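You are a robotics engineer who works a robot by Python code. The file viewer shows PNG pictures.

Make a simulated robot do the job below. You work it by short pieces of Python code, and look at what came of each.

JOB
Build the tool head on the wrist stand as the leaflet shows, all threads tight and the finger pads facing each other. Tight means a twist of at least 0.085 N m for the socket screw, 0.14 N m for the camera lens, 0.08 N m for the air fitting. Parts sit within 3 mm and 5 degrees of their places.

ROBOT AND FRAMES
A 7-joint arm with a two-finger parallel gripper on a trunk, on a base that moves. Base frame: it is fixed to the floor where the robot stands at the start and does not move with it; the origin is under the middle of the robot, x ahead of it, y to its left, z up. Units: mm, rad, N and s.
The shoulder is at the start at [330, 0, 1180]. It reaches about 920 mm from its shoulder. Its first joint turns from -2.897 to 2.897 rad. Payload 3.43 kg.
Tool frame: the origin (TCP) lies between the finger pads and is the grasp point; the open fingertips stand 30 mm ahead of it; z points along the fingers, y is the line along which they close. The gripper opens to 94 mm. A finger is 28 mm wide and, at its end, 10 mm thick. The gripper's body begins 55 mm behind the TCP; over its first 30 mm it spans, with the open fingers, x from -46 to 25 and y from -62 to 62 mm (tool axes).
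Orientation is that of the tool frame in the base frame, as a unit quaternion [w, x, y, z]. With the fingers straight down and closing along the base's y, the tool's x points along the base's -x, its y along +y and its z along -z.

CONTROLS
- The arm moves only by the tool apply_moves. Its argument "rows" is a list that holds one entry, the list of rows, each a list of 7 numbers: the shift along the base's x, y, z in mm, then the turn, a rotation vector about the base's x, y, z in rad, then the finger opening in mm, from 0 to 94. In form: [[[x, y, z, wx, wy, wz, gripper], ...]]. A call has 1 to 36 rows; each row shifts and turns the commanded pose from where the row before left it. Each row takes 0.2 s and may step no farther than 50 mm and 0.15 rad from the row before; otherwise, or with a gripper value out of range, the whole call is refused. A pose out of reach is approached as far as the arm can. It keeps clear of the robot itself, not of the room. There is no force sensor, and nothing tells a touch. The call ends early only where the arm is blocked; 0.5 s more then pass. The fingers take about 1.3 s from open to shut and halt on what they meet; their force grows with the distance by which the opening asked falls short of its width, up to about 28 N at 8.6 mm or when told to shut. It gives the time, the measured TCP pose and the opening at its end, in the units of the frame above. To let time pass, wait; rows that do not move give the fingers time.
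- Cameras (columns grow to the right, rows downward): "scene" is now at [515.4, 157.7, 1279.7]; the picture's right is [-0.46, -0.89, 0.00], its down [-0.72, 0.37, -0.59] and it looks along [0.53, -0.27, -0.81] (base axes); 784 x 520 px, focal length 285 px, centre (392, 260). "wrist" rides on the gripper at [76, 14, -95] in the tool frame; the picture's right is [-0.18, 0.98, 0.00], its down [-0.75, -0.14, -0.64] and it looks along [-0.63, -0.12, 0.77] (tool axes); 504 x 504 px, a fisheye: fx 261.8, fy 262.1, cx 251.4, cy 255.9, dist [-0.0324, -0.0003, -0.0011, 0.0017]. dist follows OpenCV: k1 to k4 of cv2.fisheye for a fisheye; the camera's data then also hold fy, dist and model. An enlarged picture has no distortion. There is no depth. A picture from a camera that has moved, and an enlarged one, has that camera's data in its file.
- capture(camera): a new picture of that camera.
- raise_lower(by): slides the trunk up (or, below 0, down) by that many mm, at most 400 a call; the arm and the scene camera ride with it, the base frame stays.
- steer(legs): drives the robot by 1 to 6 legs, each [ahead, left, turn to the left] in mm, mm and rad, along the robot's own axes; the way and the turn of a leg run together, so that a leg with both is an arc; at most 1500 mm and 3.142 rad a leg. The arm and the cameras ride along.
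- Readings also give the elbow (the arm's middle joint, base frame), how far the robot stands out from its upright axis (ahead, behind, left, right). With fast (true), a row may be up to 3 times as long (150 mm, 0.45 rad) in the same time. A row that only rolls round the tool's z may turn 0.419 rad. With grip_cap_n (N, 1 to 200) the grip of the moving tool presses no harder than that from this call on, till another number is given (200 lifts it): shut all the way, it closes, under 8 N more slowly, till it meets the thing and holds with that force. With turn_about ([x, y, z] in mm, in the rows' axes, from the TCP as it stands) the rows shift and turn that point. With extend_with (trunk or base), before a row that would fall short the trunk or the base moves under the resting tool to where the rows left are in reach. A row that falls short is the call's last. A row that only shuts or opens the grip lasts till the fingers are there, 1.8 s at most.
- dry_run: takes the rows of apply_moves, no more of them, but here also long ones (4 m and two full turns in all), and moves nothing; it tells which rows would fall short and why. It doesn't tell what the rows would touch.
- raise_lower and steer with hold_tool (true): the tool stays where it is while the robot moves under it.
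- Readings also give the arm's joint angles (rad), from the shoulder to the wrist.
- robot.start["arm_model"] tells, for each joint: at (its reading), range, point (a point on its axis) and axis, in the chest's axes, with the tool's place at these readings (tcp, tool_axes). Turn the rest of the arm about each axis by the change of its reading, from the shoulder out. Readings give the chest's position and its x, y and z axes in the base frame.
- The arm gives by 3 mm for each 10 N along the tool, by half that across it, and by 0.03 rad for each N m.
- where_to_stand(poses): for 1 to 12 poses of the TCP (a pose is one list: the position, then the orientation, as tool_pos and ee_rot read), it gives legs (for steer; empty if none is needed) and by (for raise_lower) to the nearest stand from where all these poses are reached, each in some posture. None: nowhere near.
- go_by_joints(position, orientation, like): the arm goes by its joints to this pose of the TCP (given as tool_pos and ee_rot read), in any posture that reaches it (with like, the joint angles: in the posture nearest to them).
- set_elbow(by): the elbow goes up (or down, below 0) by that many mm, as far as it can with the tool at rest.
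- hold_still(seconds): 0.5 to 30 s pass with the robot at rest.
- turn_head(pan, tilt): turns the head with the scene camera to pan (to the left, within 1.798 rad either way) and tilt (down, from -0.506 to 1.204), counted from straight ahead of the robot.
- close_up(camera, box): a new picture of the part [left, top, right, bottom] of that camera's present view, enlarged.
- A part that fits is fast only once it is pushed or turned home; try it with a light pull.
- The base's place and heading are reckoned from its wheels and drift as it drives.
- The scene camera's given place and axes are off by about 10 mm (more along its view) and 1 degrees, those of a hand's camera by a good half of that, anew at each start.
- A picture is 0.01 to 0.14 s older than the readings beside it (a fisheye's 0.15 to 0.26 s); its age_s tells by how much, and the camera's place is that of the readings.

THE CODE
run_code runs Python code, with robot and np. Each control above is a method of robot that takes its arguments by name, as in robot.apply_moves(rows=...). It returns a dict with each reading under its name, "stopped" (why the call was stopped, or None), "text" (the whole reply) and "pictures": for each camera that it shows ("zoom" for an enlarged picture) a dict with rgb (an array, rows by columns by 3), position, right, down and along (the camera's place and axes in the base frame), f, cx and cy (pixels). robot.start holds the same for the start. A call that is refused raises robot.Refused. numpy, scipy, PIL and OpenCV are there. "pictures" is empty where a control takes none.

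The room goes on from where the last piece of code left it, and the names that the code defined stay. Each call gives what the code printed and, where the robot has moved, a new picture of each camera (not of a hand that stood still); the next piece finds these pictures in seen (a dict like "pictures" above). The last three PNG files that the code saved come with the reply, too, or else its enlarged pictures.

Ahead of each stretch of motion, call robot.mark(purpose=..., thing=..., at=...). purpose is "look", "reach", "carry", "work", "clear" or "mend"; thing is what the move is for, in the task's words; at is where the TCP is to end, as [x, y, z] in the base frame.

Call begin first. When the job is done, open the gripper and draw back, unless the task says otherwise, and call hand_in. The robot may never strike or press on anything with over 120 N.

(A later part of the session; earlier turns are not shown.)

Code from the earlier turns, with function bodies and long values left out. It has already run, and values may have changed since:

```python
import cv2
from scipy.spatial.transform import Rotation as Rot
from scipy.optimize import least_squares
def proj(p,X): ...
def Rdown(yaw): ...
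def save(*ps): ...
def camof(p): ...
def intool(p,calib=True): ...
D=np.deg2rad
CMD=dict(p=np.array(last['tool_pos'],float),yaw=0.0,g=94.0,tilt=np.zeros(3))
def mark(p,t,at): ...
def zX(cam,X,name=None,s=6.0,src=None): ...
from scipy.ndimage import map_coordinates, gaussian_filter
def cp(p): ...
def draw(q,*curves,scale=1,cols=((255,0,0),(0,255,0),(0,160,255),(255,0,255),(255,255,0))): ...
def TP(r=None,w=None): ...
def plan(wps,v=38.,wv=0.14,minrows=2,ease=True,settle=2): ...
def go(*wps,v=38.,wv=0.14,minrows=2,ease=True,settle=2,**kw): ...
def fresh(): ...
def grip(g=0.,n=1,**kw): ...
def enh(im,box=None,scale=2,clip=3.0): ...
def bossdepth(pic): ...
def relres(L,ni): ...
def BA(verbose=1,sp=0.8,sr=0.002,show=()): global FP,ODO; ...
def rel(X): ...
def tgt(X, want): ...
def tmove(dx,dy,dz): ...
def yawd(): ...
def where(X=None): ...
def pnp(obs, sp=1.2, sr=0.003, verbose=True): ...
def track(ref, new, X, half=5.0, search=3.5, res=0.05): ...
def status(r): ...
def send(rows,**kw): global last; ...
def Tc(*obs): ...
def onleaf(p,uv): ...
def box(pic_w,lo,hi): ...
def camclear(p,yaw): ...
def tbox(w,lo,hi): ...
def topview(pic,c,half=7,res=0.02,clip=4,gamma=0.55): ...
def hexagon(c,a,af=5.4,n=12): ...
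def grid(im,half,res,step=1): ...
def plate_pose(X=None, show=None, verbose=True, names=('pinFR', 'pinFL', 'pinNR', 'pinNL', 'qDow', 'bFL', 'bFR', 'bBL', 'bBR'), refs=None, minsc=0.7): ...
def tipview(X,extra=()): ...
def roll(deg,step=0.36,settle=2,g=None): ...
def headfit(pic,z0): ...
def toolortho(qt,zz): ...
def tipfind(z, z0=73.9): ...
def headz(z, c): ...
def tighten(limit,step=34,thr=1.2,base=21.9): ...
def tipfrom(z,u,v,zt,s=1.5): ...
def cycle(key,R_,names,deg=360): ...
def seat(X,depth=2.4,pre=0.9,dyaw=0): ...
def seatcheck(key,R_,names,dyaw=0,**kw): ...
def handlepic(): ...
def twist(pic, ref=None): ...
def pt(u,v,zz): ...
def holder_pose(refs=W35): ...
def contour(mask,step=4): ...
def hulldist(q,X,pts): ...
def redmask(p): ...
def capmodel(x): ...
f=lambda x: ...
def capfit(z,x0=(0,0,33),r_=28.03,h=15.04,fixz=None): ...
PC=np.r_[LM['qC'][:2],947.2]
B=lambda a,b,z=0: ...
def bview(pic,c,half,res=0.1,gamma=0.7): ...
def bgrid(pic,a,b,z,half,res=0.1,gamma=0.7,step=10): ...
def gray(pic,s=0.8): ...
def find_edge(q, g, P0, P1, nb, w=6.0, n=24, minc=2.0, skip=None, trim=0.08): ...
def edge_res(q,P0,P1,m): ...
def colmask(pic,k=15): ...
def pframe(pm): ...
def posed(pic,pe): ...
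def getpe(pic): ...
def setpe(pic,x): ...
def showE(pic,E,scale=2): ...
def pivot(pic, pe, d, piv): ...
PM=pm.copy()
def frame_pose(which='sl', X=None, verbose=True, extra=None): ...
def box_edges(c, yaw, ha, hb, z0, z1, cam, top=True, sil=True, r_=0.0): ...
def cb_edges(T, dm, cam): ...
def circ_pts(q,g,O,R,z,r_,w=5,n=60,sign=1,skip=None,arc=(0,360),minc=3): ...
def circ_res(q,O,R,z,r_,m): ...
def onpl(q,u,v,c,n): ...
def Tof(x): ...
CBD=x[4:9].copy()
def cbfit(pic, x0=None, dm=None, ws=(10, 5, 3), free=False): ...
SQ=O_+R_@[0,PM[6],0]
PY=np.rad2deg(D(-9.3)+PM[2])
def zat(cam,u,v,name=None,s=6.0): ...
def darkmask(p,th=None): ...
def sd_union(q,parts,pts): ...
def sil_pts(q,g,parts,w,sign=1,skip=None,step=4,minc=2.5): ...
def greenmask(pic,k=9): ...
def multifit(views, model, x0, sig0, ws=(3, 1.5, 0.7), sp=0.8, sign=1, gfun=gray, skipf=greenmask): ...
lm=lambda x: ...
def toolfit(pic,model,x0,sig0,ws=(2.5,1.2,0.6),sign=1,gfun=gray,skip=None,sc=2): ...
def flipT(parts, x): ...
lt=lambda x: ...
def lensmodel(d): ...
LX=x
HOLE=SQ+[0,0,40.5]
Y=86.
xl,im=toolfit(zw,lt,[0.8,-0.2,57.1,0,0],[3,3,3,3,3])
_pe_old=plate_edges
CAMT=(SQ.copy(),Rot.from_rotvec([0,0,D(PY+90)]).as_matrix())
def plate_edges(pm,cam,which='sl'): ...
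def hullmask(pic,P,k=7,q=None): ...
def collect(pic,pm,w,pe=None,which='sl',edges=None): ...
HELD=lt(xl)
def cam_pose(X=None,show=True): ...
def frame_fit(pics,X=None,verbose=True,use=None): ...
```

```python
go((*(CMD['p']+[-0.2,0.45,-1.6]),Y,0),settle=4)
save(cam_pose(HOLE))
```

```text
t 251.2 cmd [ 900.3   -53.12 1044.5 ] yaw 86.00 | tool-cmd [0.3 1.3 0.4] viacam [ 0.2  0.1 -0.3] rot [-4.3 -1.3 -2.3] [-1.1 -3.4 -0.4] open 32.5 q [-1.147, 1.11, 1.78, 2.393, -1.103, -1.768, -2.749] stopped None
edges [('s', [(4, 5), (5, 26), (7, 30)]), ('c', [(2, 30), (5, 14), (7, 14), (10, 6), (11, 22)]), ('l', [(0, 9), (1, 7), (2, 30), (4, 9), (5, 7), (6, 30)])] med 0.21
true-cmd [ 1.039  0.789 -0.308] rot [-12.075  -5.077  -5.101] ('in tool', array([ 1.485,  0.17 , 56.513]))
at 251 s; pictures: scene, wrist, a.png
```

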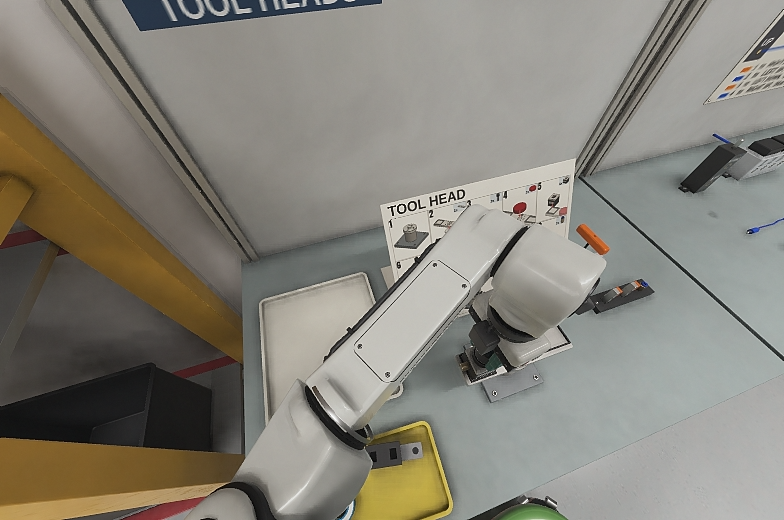

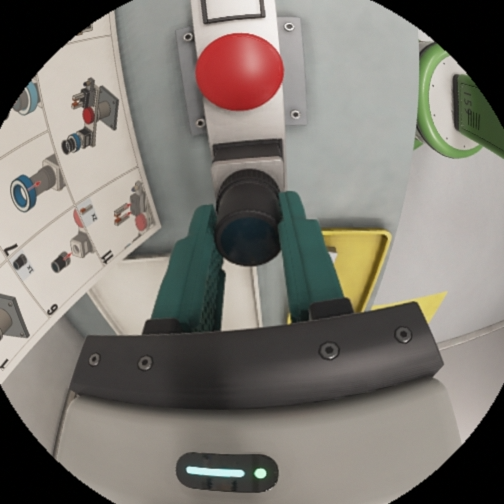

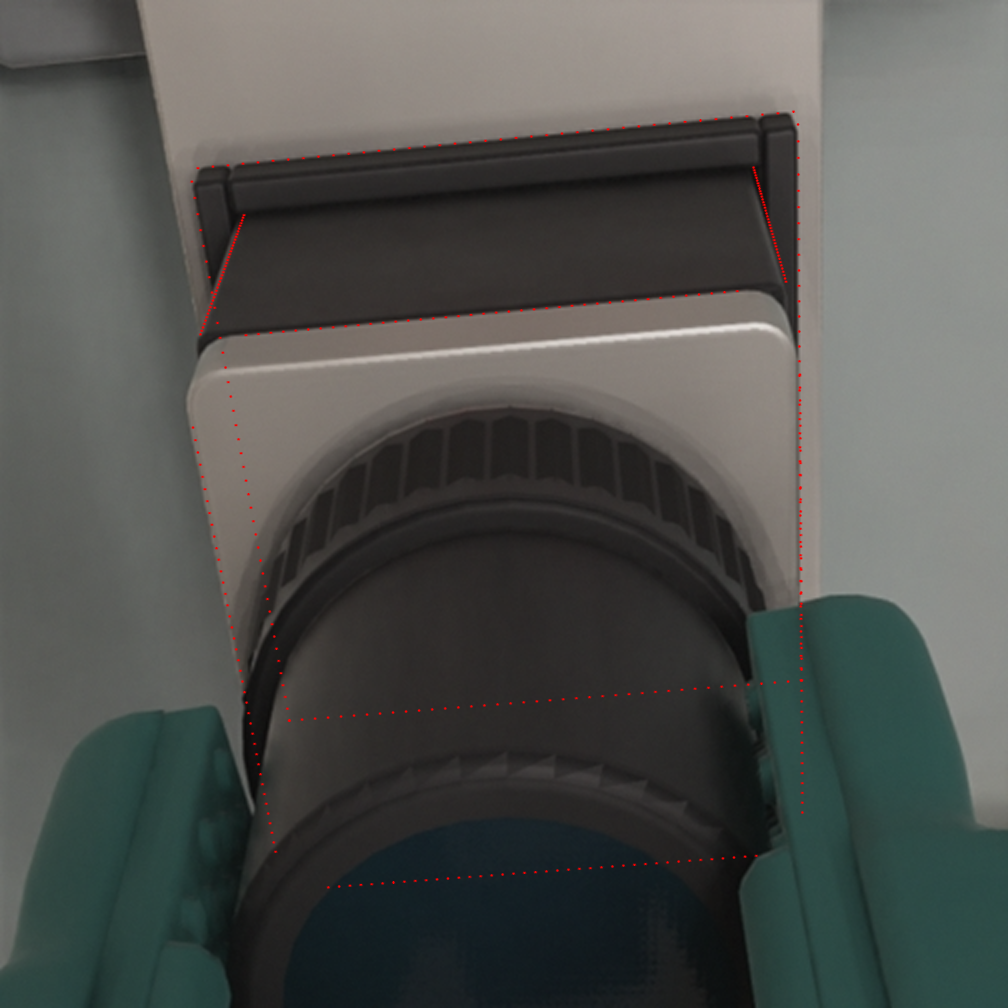

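```python
def collect(pic,pm,w,pe=None,which='sl',edges=None,mm=False):
    q=cp(pic) if pe is None else posed(pic,pe); g=gray(pic); sk=colmask(pic)|(gaussian_filter(pic['rgb'].max(2).astype(float),3)<12)
    if HELD and camof(pic)=='wrist': sk=sk|hullmask(pic,HELD,15)
    E=plate_edges(pm,q['position'],which) if edges is None else edges
    out=[]
    for i,(a,b,n) in enumerate(E):
        if min((a-q['position'])@q['along'],(b-q['position'])@q['along'])<5: continue
        ww=w
        if mm:
            uv=proj(q,np.linspace(a,b,30)); k=(uv>0).all(1)&(uv[:,0]<g.shape[1])&(uv[:,1]<g.shape[0])
            if not k.any(): continue
            X=np.linspace(a,b,30)[k].mean(0); d=X-q['position']; t=np.cross(b-a,d); t/=np.linalg.norm(t)
            ww=max(2.5,np.linalg.norm(proj(q,X+t*w)-proj(q,X)))
        m=find_edge(q,g,a,b,n,w=ww,n=30,minc=5 if n is not None else 2.5,skip=sk)
        if len(m)>=3: out.append((i,m))
    return out
def frame_fit(pics,X=None,verbose=True,use=None):
    w=seen['wrist']; pe0_=np.zeros(6); d=np.zeros(6)
    for wd in (2.8,1.6,0.7,0.4):
        ob_=[[(i,m) for i,m in collect(p,PM,wd,pivot(w,pe0_,d,PC),k,mm=True) if (u is None or i in u)] if (k in 'sl' or wd<1) else [] for p,k,u in pics]
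        def rs(x):
            pe=pivot(w,pe0_,x,PC); out=[x/np.repeat([1.5,0.003],3)*np.repeat([1,4 if wd>1 else 1.5],3)]
            for (p,k,u),o in zip(pics,ob_):
                q=posed(p,pe); E=plate_edges(PM,q['position'],k); out+=[edge_res(q,E[i][0],E[i][1],m)/2 for i,m in o]
            return np.concatenate(out)
        s=least_squares(rs,d,x_scale='jac',loss='cauchy',f_scale=max(0.4,wd)); d=s.x
    setpe(w,pivot(w,pe0_,d,PC))
    if verbose: print('edges',[(k,[(i,len(m)) for i,m in o]) for (p,k,u),o in zip(pics,ob_)],'med',round(np.median(np.abs(s.fun))*2,2)); where(X)
    return [showE(p,[e for i,e in enumerate(plate_edges(PM,cp(p)['position'],k)) if e[0][2]<1150 and (u is None or i in u)],1) for p,k,u in pics]
def cam_pose(X=None):
    setpe(seen['wrist'],np.zeros(6))
    zc=zX('wrist',SQ+[0,0,25],s=4.5); pics=[(zc,'s',(4,5,6,7)),(zc,'c',None)]
    u,v=proj(cp(seen['wrist']),B(0,-50,2))
    if np.hypot(u-252,v-252)<250 and v<300: pics.append((zat('wrist',u,v,s=5),'l',None))
    return np.hstack(frame_fit(pics,X=X))
save(cam_pose(HOLE))
```

```text
edges [('s', [(4, 5), (5, 26), (7, 30)]), ('c', [(2, 30), (5, 14), (7, 10), (10, 7), (11, 25)]), ('l', [(0, 9), (1, 4), (2, 30), (4, 9), (5, 7), (6, 30)])] med 0.25
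true-cmd [ 1.094  0.722 -0.247] rot [-11.415  -4.584  -5.033] ('in tool', array([ 1.456,  0.199, 56.573]))
at 251 s; pictures: a.png
```

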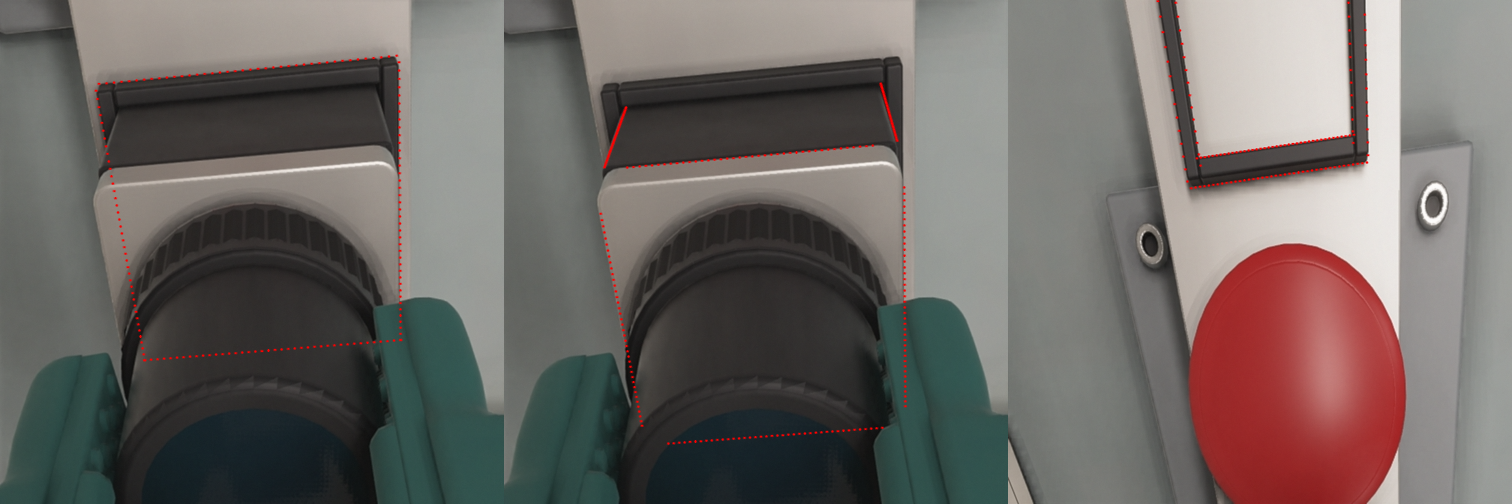

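```python
def frame_fit(pics,X=None,verbose=True,use=None,se=0.07,sr=0.002):
    w=seen['wrist']; pe0_=np.zeros(6); d=np.zeros(6)
    for wd in (2.8,1.6,0.7,0.4):
        ob_=[[(i,m) for i,m in collect(p,PM,wd,pivot(w,pe0_,d,PC),k,mm=True) if (u is None or i in u)] if (k in 'sl' or wd<1) else [] for p,k,u in pics]
        piv=cp(w)['position']
        def rs(x,raw=False):
            pe=pivot(w,pe0_,x,PC); out=[pe[:3]/1.2,x[3:]/sr]; info=[]
            for (p,k,u),o in zip(pics,ob_):
                q=posed(p,pe); E=plate_edges(PM,q['position'],k)
                for i,m in o:
                    a,b=E[i][:2]; c=onpl(q,*m.mean(0),(a+b)/2,np.array([0,0,1.])) if abs(a[2]-b[2])<1 else (a+b)/2
                    t=np.cross(b-a,c-q['position']); t/=np.linalg.norm(t); ppm=np.linalg.norm(proj(q,c+t)-proj(q,c))
                    e=edge_res(q,a,b,m)/ppm; fs=max(0.12,wd/3); out.append(np.sign(e)*fs*np.sqrt(np.log1p((e/fs)**2))/se/np.sqrt(max(len(m),15))); info.append((k,i,len(m),round(float(np.median(e)),2)))
            return info if raw else np.concatenate(out)
        s=least_squares(rs,d,x_scale=[1,1,1,.003,.003,.003]); d=s.x
    setpe(w,pivot(w,pe0_,d,PC))
    if verbose: print(rs(d,True)); where(X)
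    return [showE(p,[e for i,e in enumerate(plate_edges(PM,cp(p)['position'],k)) if e[0][2]<1150 and (u is None or i in u)],1) for p,k,u in pics]
save(cam_pose(HOLE))
```

```text
[('s', 4, 5, 0.04), ('s', 5, 26, -0.12), ('s', 7, 30, -0.03), ('c', 2, 30, 0.26), ('c', 5, 14, -0.02), ('c', 7, 4, 0.12), ('c', 10, 6, -0.21), ('c', 11, 25, -0.02), ('l', 0, 9, 0.05), ('l', 2, 30, -0.0), ('l', 4, 9, 0.03), ('l', 5, 7, -0.04), ('l', 6, 29, -0.01)]
true-cmd [ 1.059 -0.212  0.344] rot [-2.458 -4.061 -3.807] ('in tool', array([ 1.024,  0.172, 57.146]))
at 251 s; pictures: a.png
```

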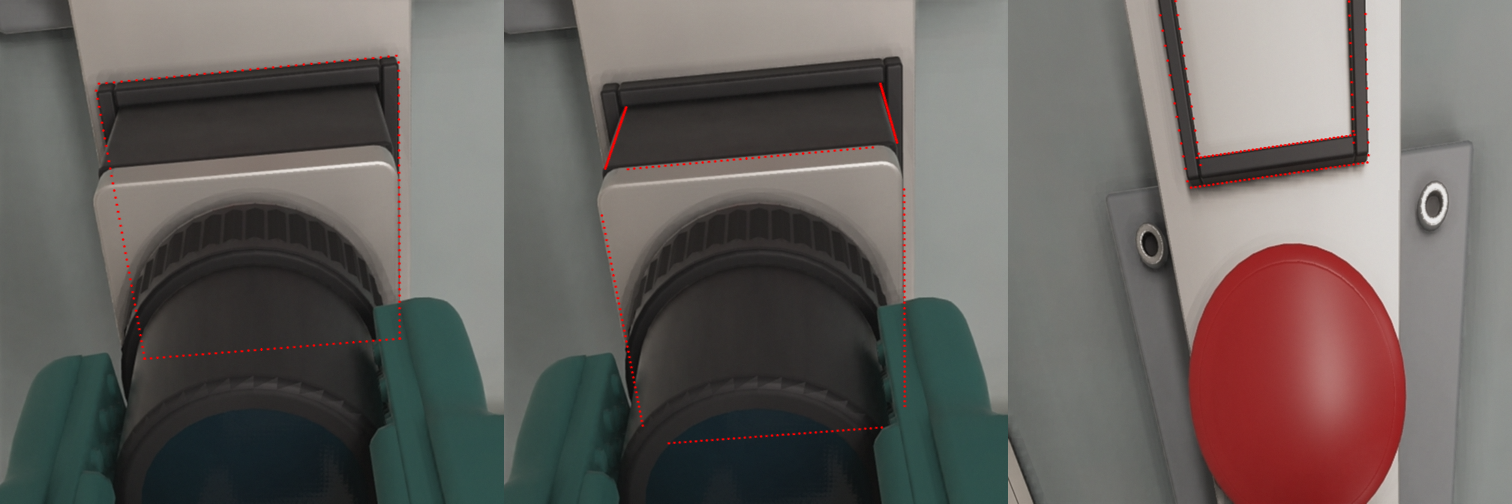

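```python
mark('work','camera lens',CMD['p']-[0,0,4])
d=tmove(0.1,0.3,0)-CMD['p']
send([[float(d[0]),float(d[1]),-0.8,0,0,0,0.],[0,0,-1.2,0,0,0,0.]]+[[0,0,0,0,0,0,0.]]*4)
im0=cam_pose(HOLE)
zw=zX('wrist',HOLE+[0,0,15],s=3.2); xl,im=toolfit(zw,lt,[0.8,-0.2,57.1,0,0],[3,3,3,3,3])
save(im,zX('scene',HOLE,s=6))
```

```text
t 252.5 cmd [ 899.99  -53.2  1042.5 ] yaw 86.00 | tool-cmd [-1.1  0.5  3.1] viacam [0.6 1.9 1.7] rot [-7.2 -4.  -2.3] [-5.  -4.4 -3.7] open 32.5 q [-1.152, 1.11, 1.784, 2.396, -1.101, -1.765, -2.745] stopped None
[('s', 4, 4, 0.06), ('s', 5, 11, 0.05), ('s', 7, 30, -0.02), ('c', 2, 30, 0.05), ('c', 5, 14, 0.13), ('c', 7, 14, 0.02), ('l', 0, 9, 0.03), ('l', 2, 30, -0.01), ('l', 4, 9, 0.02), ('l', 5, 7, -0.06), ('l', 6, 30, -0.01)]
true-cmd [1.178 0.407 2.102] rot [-6.524 -3.113 -4.807] ('in tool', array([ 1.315, -0.094, 56.912]))
in tool [ 0.89  -0.179 57.359 -2.558 -0.507] med 0.13 115
at 253 s; pictures: scene, wrist, a.png, b.png
```

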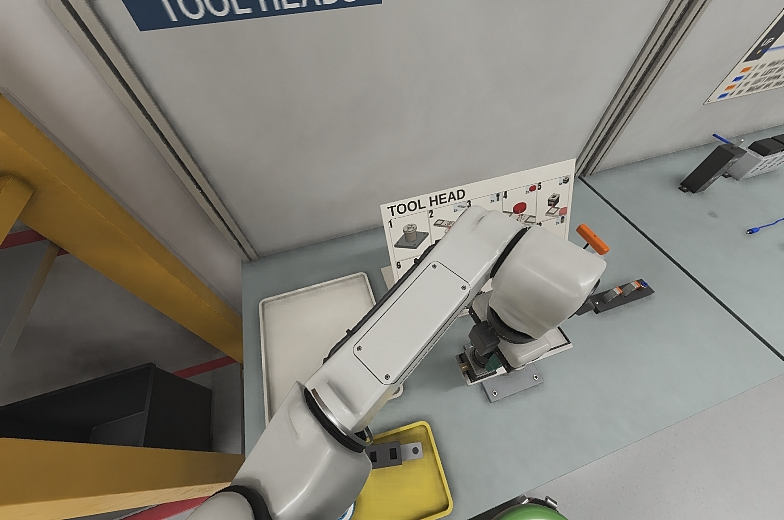

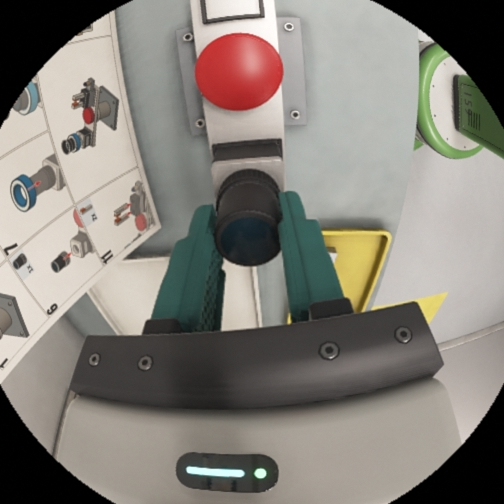

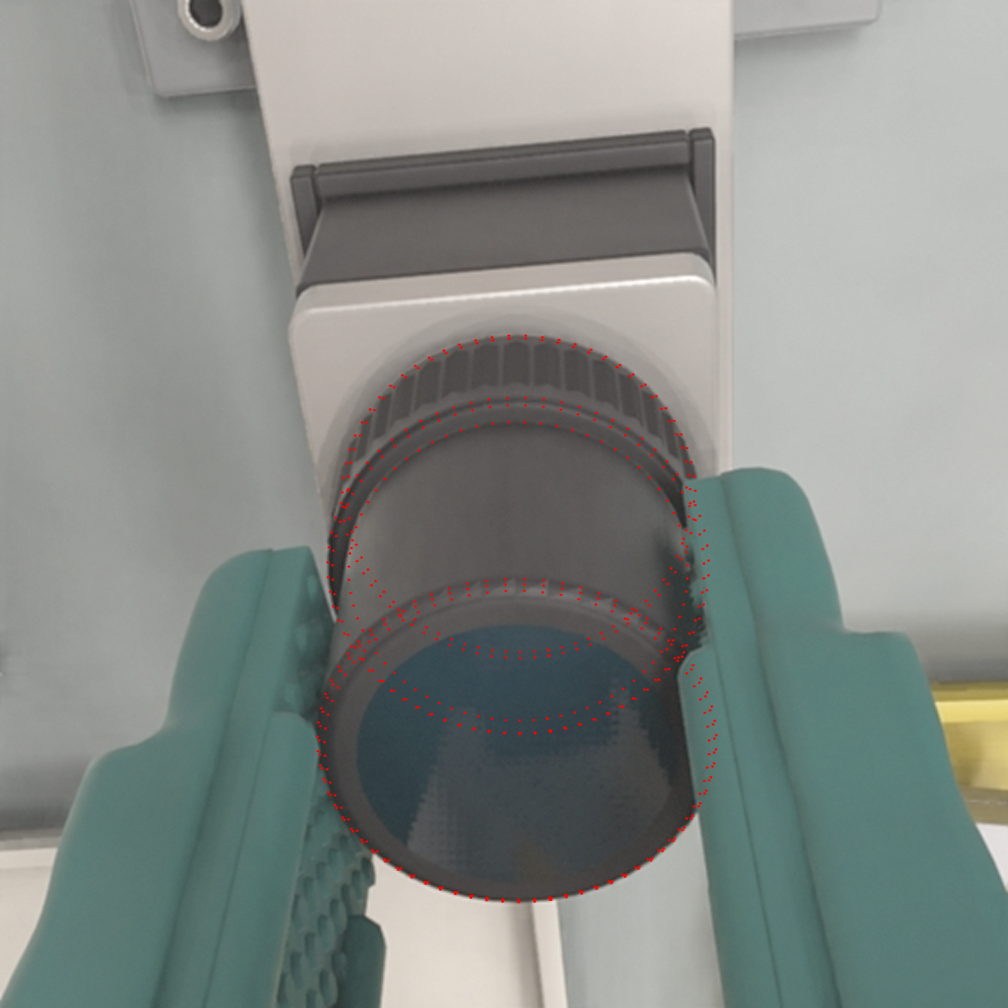

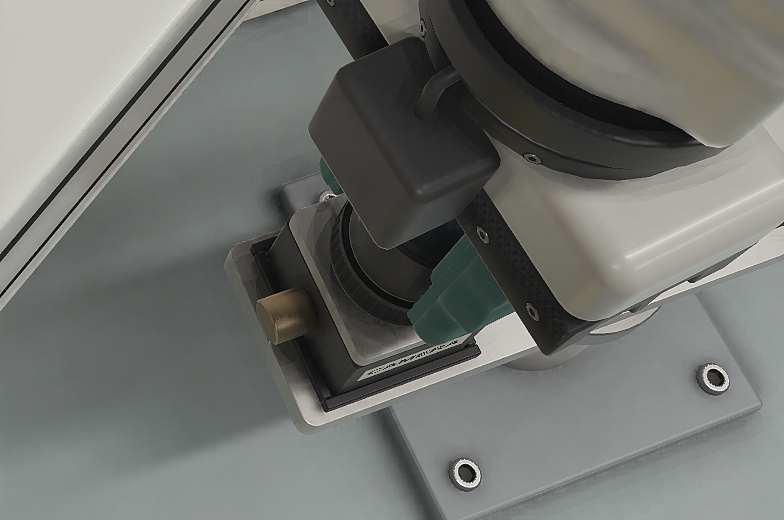

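```python
LENS0=zw
def roll_about(deg,off_tool,step=0.36,settle=3,**kw):
    off=Rdown(CMD['yaw'])@np.array([off_tool[0],off_tool[1],0.]); p0=CMD['p'].copy()
    rows=roll(deg,step,settle)
    try: send(rows,turn_about=[float(x) for x in off],**kw)
    finally:
        pass
    CMD['p']=p0+off-Rot.from_rotvec([0,0,D(deg)]).apply(off); print('cmd now',CMD['p'])
try:
    roll_about(-320,(1.0,-0.15),step=0.3,grip_cap_n=12)
except robot.Refused as e: print('refused',e)
```

```text
t 257.2 cmd [ 899.99  -53.2  1042.5 ] yaw -234.00 | tool-cmd [-0.5  0.1  2. ] viacam [0.4 0.2 2.4] rot [ 2.7 -3.6  4.4] [ 2.8 -1.1  3.2] open 33.2 q [-0.974, 1.482, 1.965, 2.382, -1.215, -1.372, 2.62] stopped None
cmd now [ 899.365  -53.49  1042.5  ]
at 257 s; pictures: scene, wrist
```

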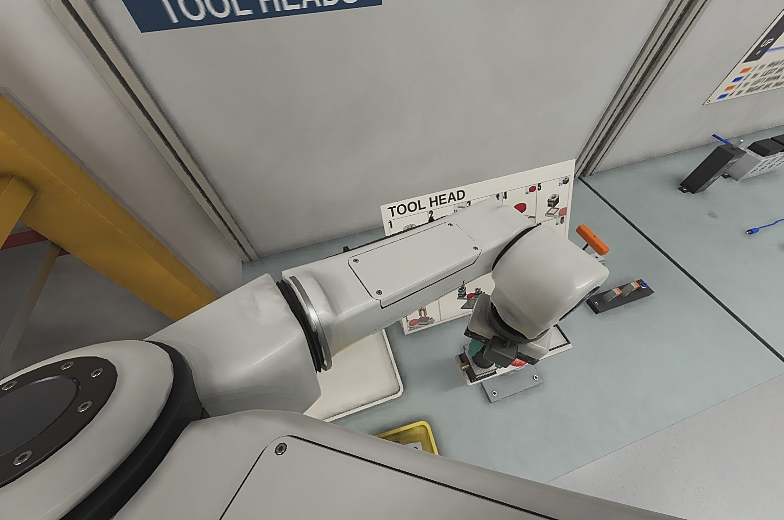

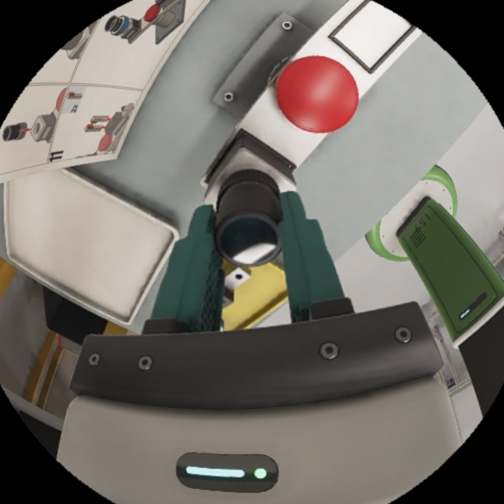

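```python
LLOG=[]
def lens_state(verbose=True):
    global HELD
    zw=zat('wrist',249,212,s=3.2); xl,im=toolfit(zw,lt,[0.5,-0.1,57.,0,0],[3,3,3,2,2]); HELD=lt(xl)
    im0=cam_pose(HOLE); p,R=TP(); foot=p+R@xl[:3]; print('foot - hole',foot-HOLE)
    # knurl strip, unrolled in the tool frame
    qt=intool(zw); a=D(np.arange(-50,70,0.125)); zz=xl[2]-np.linspace(16,4,80)
    X=np.stack([xl[0]+19.1*np.cos(a)[None]+0*zz[:,None],xl[1]+19.1*np.sin(a)[None]+0*zz[:,None],zz[:,None]+0*a[None]],-1)
    uv=proj(qt,X.reshape(-1,3)).reshape(80,-1,2).astype(np.float32); st=cv2.remap(zw['rgb'],uv[...,0],uv[...,1],cv2.INTER_CUBIC)
    st=np.clip(st.astype(float)/np.percentile(st,90)*170,0,255).astype(np.uint8)
    LLOG.append(dict(yaw=yawd(),foot=foot-HOLE,xl=xl,strip=st,rot=Rot.from_matrix(R@Rdown(CMD['yaw']).T).as_rotvec()*1000,pic=zw))
    return im,im0,st
im,im0,st=lens_state(); save(im,im0,zX('scene',HOLE,s=6))
```

```text
in tool [ 0.801 -0.067 57.023 -4.863 -0.189] med 0.25 124
[('s', 7, 30, 0.03), ('c', 2, 25, 0.04), ('c', 3, 28, -0.25), ('c', 8, 8, -0.01), ('c', 10, 20, 0.09), ('l', 0, 30, -0.0), ('l', 1, 30, -0.09), ('l', 2, 30, -0.06), ('l', 3, 30, 0.02), ('l', 4, 30, 0.14), ('l', 5, 30, 0.04), ('l', 6, 30, 0.05), ('l', 7, 25, 0.0)]
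true-cmd [ 0.928 -0.281  1.286] rot [ 3.833 -0.766  0.072] ('in tool', array([ 1.345, -0.269, 56.083]))
foot - hole [-0.483  0.324 -0.939]
at 257 s; pictures: a.png, b.png, c.png
```

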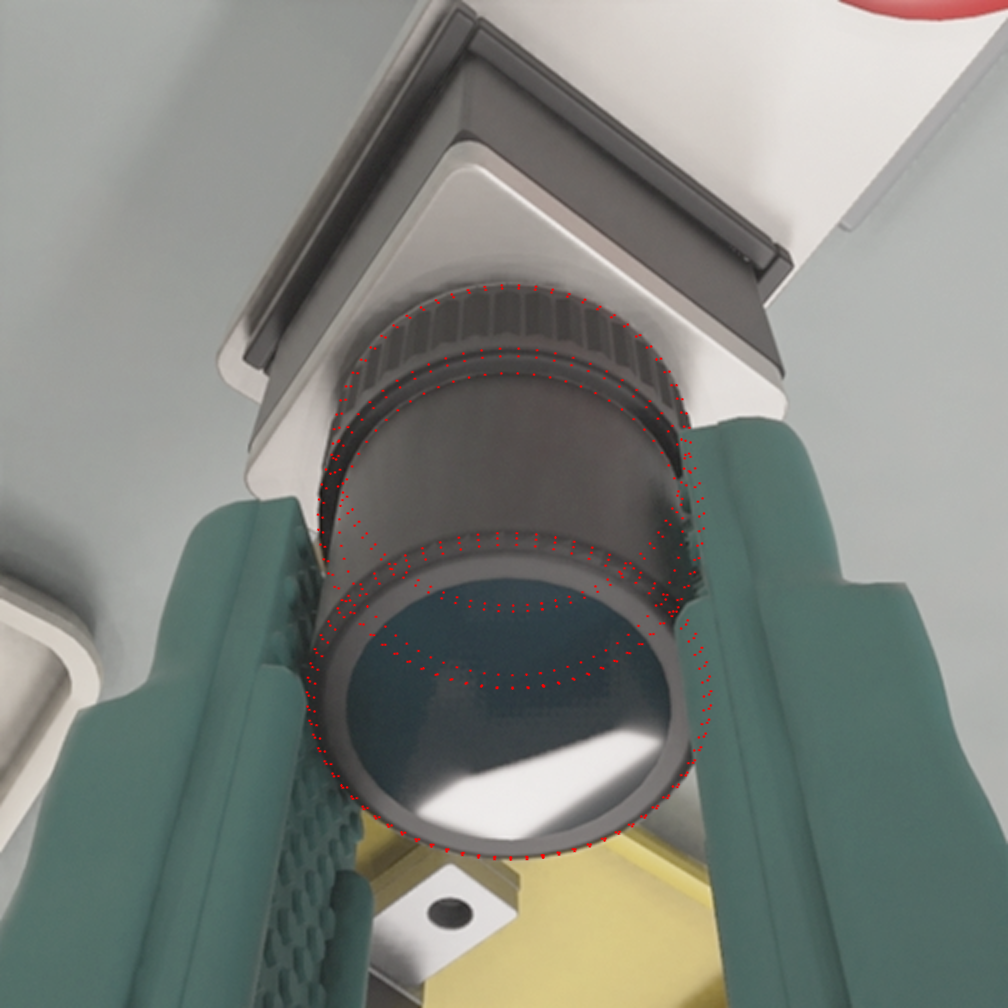

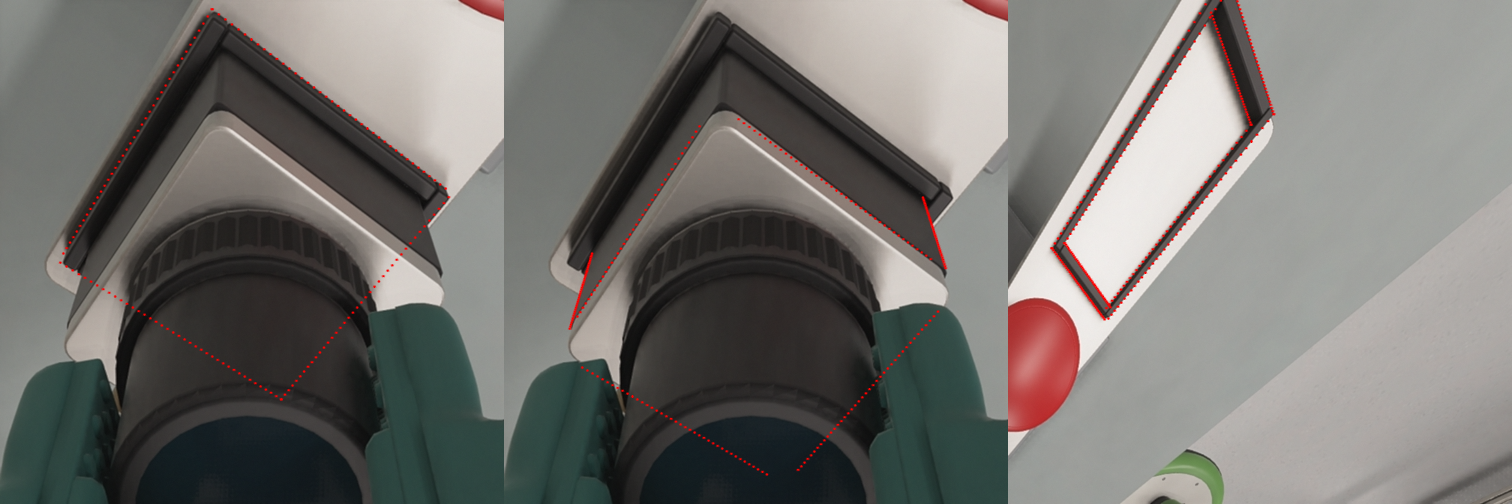

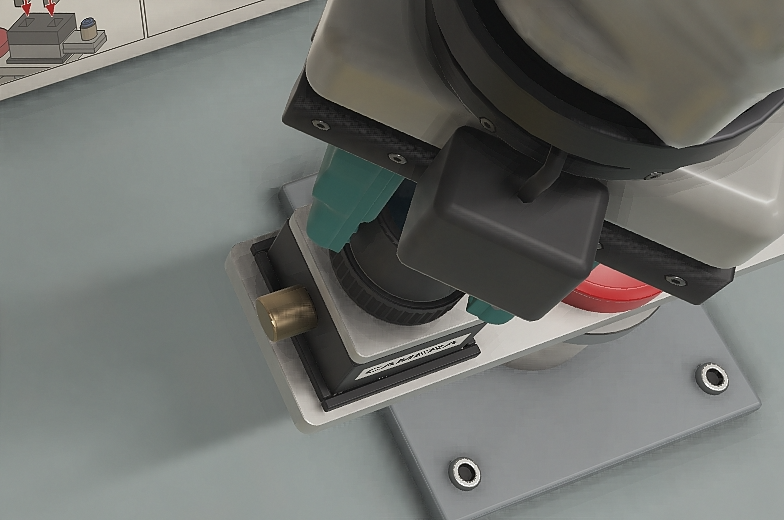

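```python
S9=[zX('scene',HOLE,s=6)]
LC=HOLE[:2]+[-0.2,0.25]-[1.0,0.0]
d=np.r_[LC,1043.3]-CMD['p']
send([[0,0,0,0,0,0,43.],[*map(float,d),0,0,0,43.]]+roll(320,0.41,3,43.))
im,im0,st=lens_state(); save(im,zX('scene',HOLE,s=6))
```

```text
t 261.8 cmd [ 900.14  -54.24 1043.3 ] yaw 86.00 | tool-cmd [-0.5  0.9 -0.4] viacam [ 0.6 -0.2 -0.8] rot [-0.1 -2.8  0.5] [ 1.9 -0.6  0.4] open 43.2 q [-1.154, 1.082, 1.784, 2.386, -1.082, -1.785, -2.733] stopped None
in tool [-0.109  0.966 55.818 -1.129 -4.595] med 0.17 197
[('s', 4, 5, 0.0), ('s', 5, 9, -0.03), ('s', 7, 30, 0.01), ('c', 2, 30, -0.02), ('c', 5, 16, 0.07), ('c', 7, 14, -0.13), ('c', 10, 13, 0.16), ('c', 11, 4, 0.22), ('l', 0, 9, 0.02), ('l', 2, 30, 0.01), ('l', 4, 9, 0.01), ('l', 5, 7, -0.02), ('l', 6, 30, 0.01)]
true-cmd [ 2.108 -0.23  -0.221] rot [ 2.56  -0.697 -0.532] ('in tool', array([ 0.228,  0.933, 55.378]))
foot - hole [-0.01   0.34  -0.439]
at 262 s; pictures: scene, wrist, a.png, b.png
```

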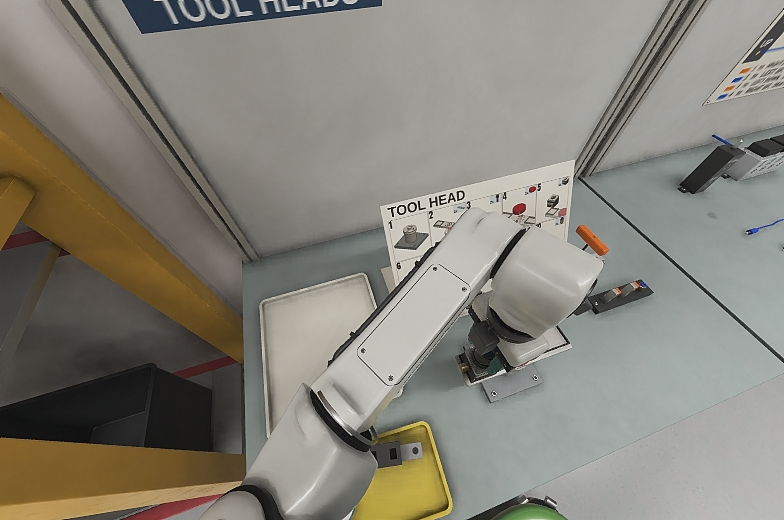

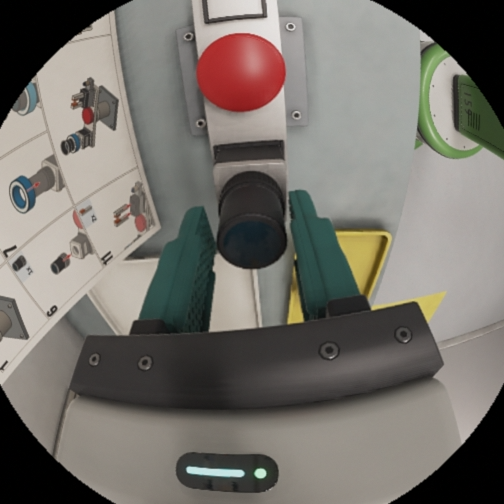

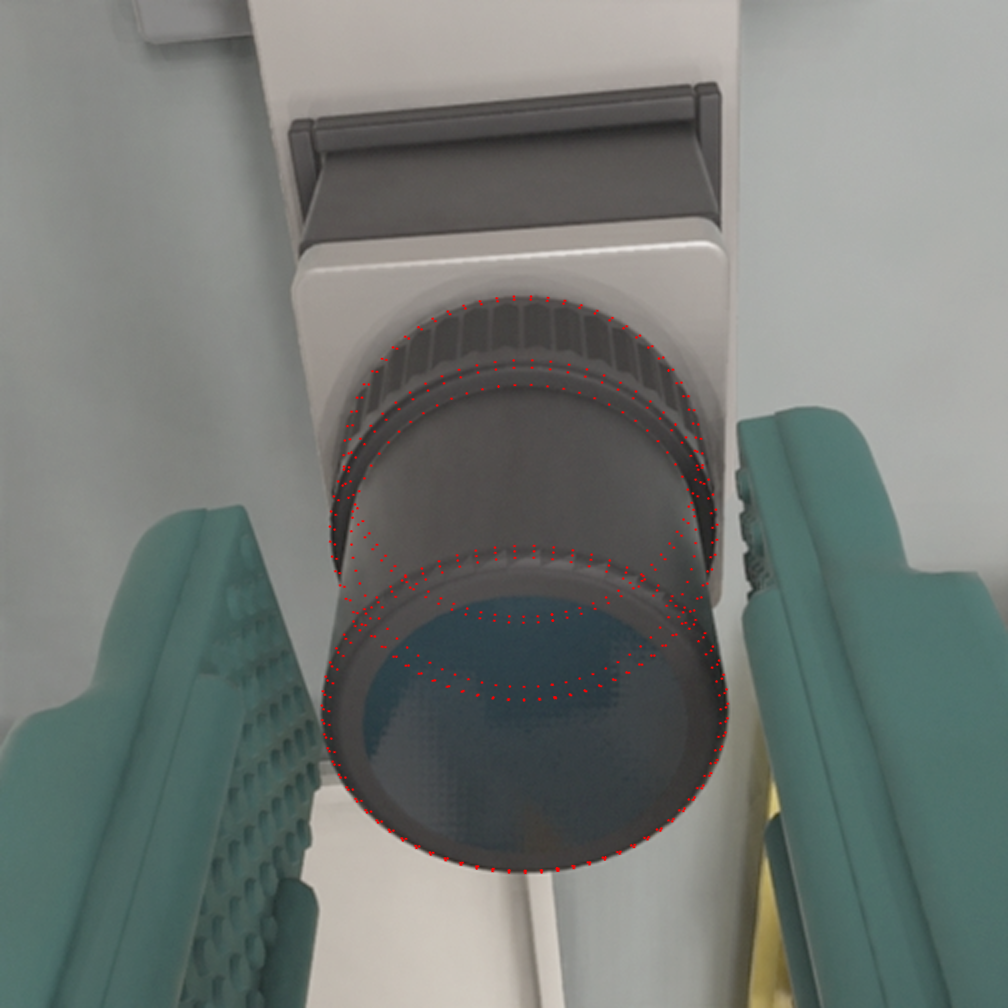

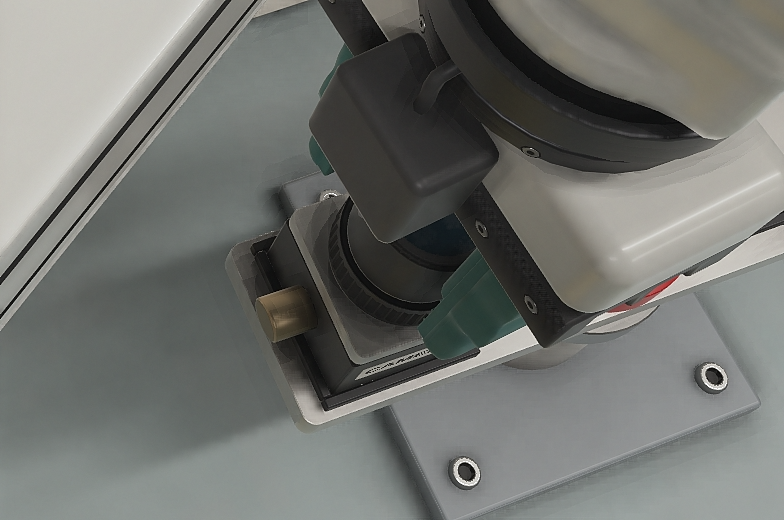

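```python
def stroke(deg,dz=-0.9,dxy=(0,0),step=0.36,**kw):
    send([[float(dxy[0]),float(dxy[1]),0,0,0,0,float(CMD['g'])]]*(1 if np.any(dxy) else 0)+[[0,0,0,0,0,0,0.],[0,0,float(dz),0,0,0,0.]]+roll(deg,step,3,0.),**kw)
def windback(deg,dz=0.,g=43.,dxy=(0,0)):
    send([[0,0,0,0,0,0,float(g)]]+([[float(dxy[0]),float(dxy[1]),float(dz),0,0,0,float(g)]] if dz or np.any(dxy) else [])+roll(deg,0.41,3,float(g)))
stroke(-330,dxy=(-0.4,0.1),grip_cap_n=12)
im,im0,st=lens_state(); S9.append(zX('scene',HOLE,s=6)); save(im,S9[-1])
```

```text
t 267.7 cmd [ 899.74  -54.14 1042.4 ] yaw -244.00 | tool-cmd [ 1.2 -2.3  0.5] viacam [1.  0.5 0.6] rot [ 4.5 -0.4  1.5] [ 6.2 -1.   1.8] open 33.5 q [-0.976, 1.463, 1.967, 2.374, -1.204, -1.384, 2.801] stopped None
in tool [-0.512 -1.734 57.696 91.736  0.021] med 0.7 100
[('s', 4, 30, -0.31), ('s', 5, 3, -0.09), ('s', 7, 30, 0.03), ('c', 2, 30, -0.01), ('c', 3, 28, -0.08), ('c', 10, 19, 0.14), ('l', 0, 24, -0.01), ('l', 1, 30, -0.07), ('l', 2, 30, -0.04), ('l', 3, 5, -0.01), ('l', 4, 23, 0.13), ('l', 5, 30, 0.04), ('l', 6, 30, 0.07)]
true-cmd [ 1.41  -0.915  0.363] rot [ 6.004 -1.529 -1.903] ('in tool', array([-0.165, -0.197, 55.065]))
foot - hole [ 1.235  0.999 -2.623]
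at 268 s; pictures: scene, wrist, a.png, b.png
```

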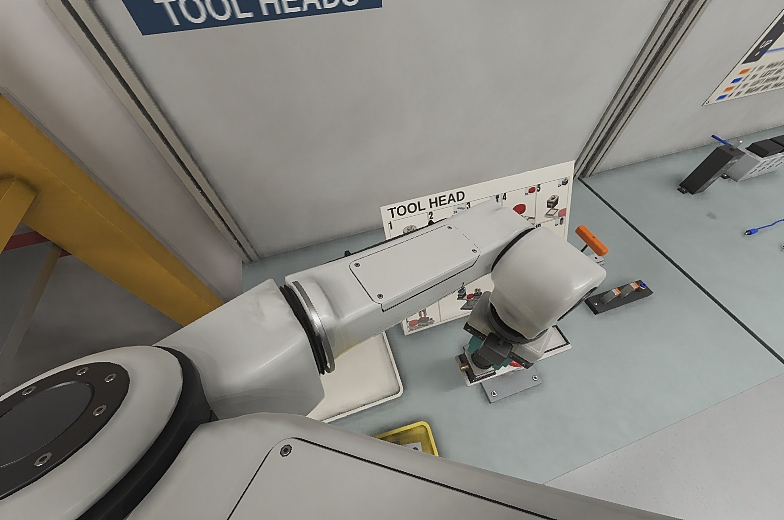

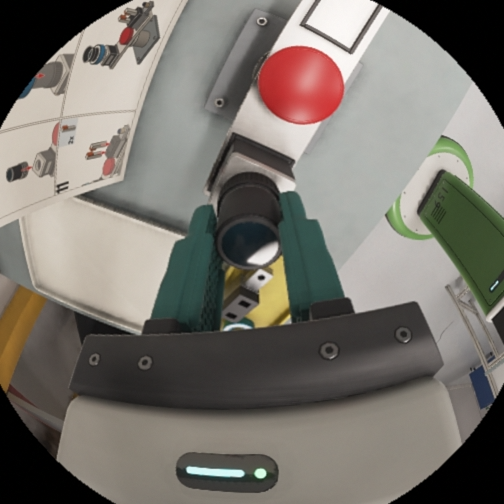

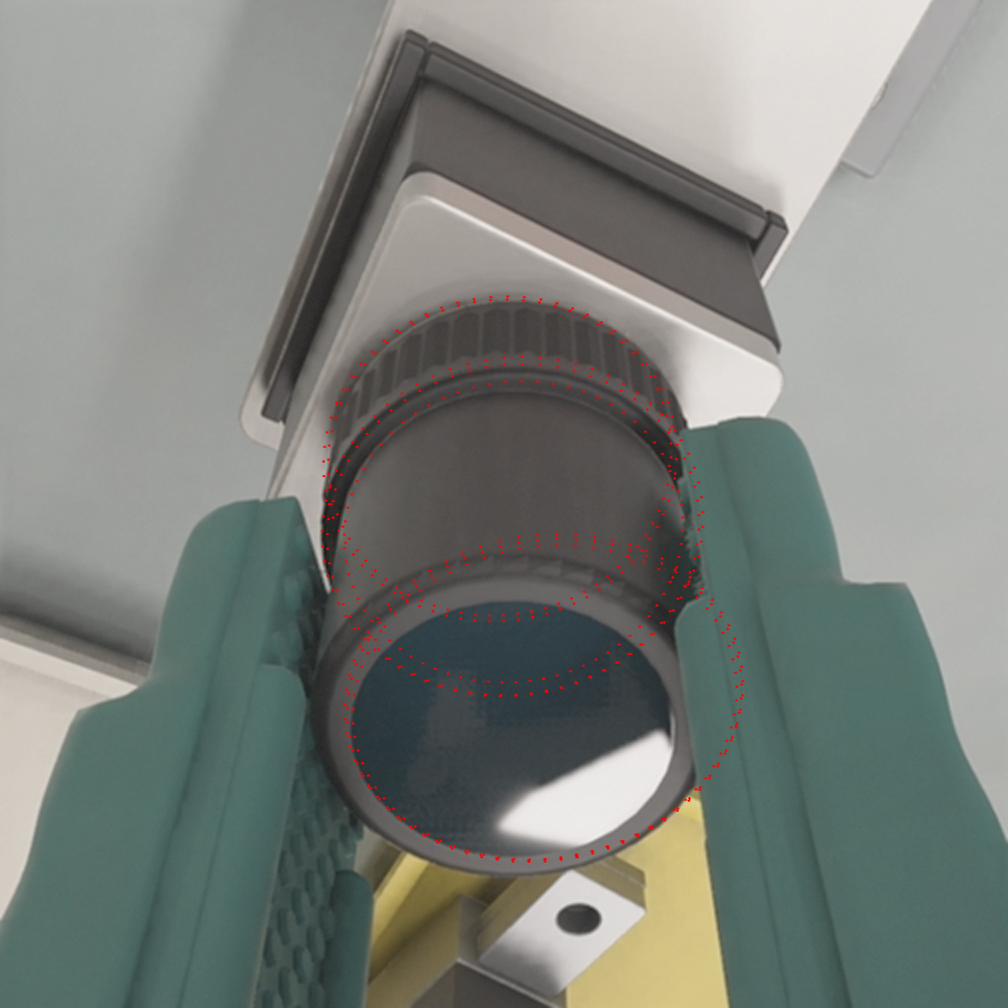

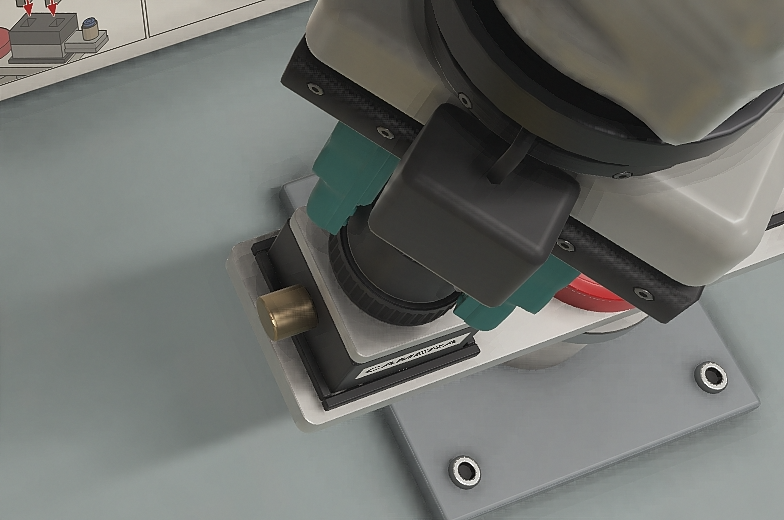

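```python
def toolfit(pic,model,x0,sig0,ws=(2.5,1.2,0.6),sign=1,gfun=gray,skip=None,sc=2,q=None,verbose=True):
    qt=intool(pic) if q is None else q; g=gfun(pic); sk=greenmask(pic,11) if skip is None else skip; x0=np.array(x0,float); x=x0.copy()
    for w in ws:
        M=model(x); ppm=qt['f']/((M[0].mean(0)-qt['position'])@qt['along']); ob=sil_pts(qt,g,M,max(2.5,w*ppm),sign,sk); fs=max(0.5,w)
        def rs(x):
            e=sd_union(qt,model(x),ob)[0]; return np.r_[np.sign(e)*fs*np.sqrt(np.log1p((e/fs)**2))/0.5/np.sqrt(len(e)/12),(x-x0)/sig0]
        s=least_squares(rs,x,x_scale=sig0,max_nfev=25); x=s.x
    if verbose: print('fit',x,'med',round(np.median(np.abs(sd_union(qt,model(x),ob)[0])),2),len(ob))
    q2=dict(qt); q2['rgb']=(np.clip(pic['rgb']/255,0,1)**0.65*255).astype(np.uint8)
    return x,draw(q2,np.vstack(model(x)),scale=sc)
lb=lambda x:[m+HOLE+x for m in lensmodel(LX[2:])]
def lens_depth(pic,z0):
    return toolfit(pic,lb,[-0.2,0.3,z0],[0.1,0.1,1.0],ws=(0.9,0.5),q=cp(pic))
for p,z0 in [(LENS0,-0.4),(LLOG[0]['pic'],-1),(LLOG[1]['pic'],-1),(LLOG[2]['pic'],-1.6)]: x,im=lens_depth(p,z0)
def crop_al(p,ref=S9[0]):
    t=gray(ref)[280:410,235:345].astype(np.float32); m=cv2.matchTemplate(gray(p).astype(np.float32),t,cv2.TM_CCOEFF_NORMED); j,i=np.unravel_index(m.argmax(),m.shape)
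    dx=0.5*(m[j,i-1]-m[j,i+1])/(m[j,i-1]-2*m[j,i]+m[j,i+1]); dy=0.5*(m[j-1,i]-m[j+1,i])/(m[j-1,i]-2*m[j,i]+m[j+1,i])
    A=np.array([[5,0,-5*(i+dx+65)],[0,5,-5*(j+dy-40)]],float); im=cv2.warpAffine(p['rgb'],A,(800,620),flags=cv2.INTER_CUBIC); im=(np.clip(im/255,0,1)**0.6*255).astype(np.uint8); im[::50,::4]=(255,0,0); return im
save(im,np.hstack([crop_al(p) for p in S9]),np.vstack([l['strip'] for l in LLOG]))
```

```text
fit [-0.05   0.337 -0.101] med 0.28 115
fit [-0.296  0.265 -0.884] med 0.29 119
fit [-0.019  0.297 -0.626] med 0.27 194
fit [-0.252  0.28  -1.207] med 0.22 112
at 268 s; pictures: a.png, b.png, c.png
```

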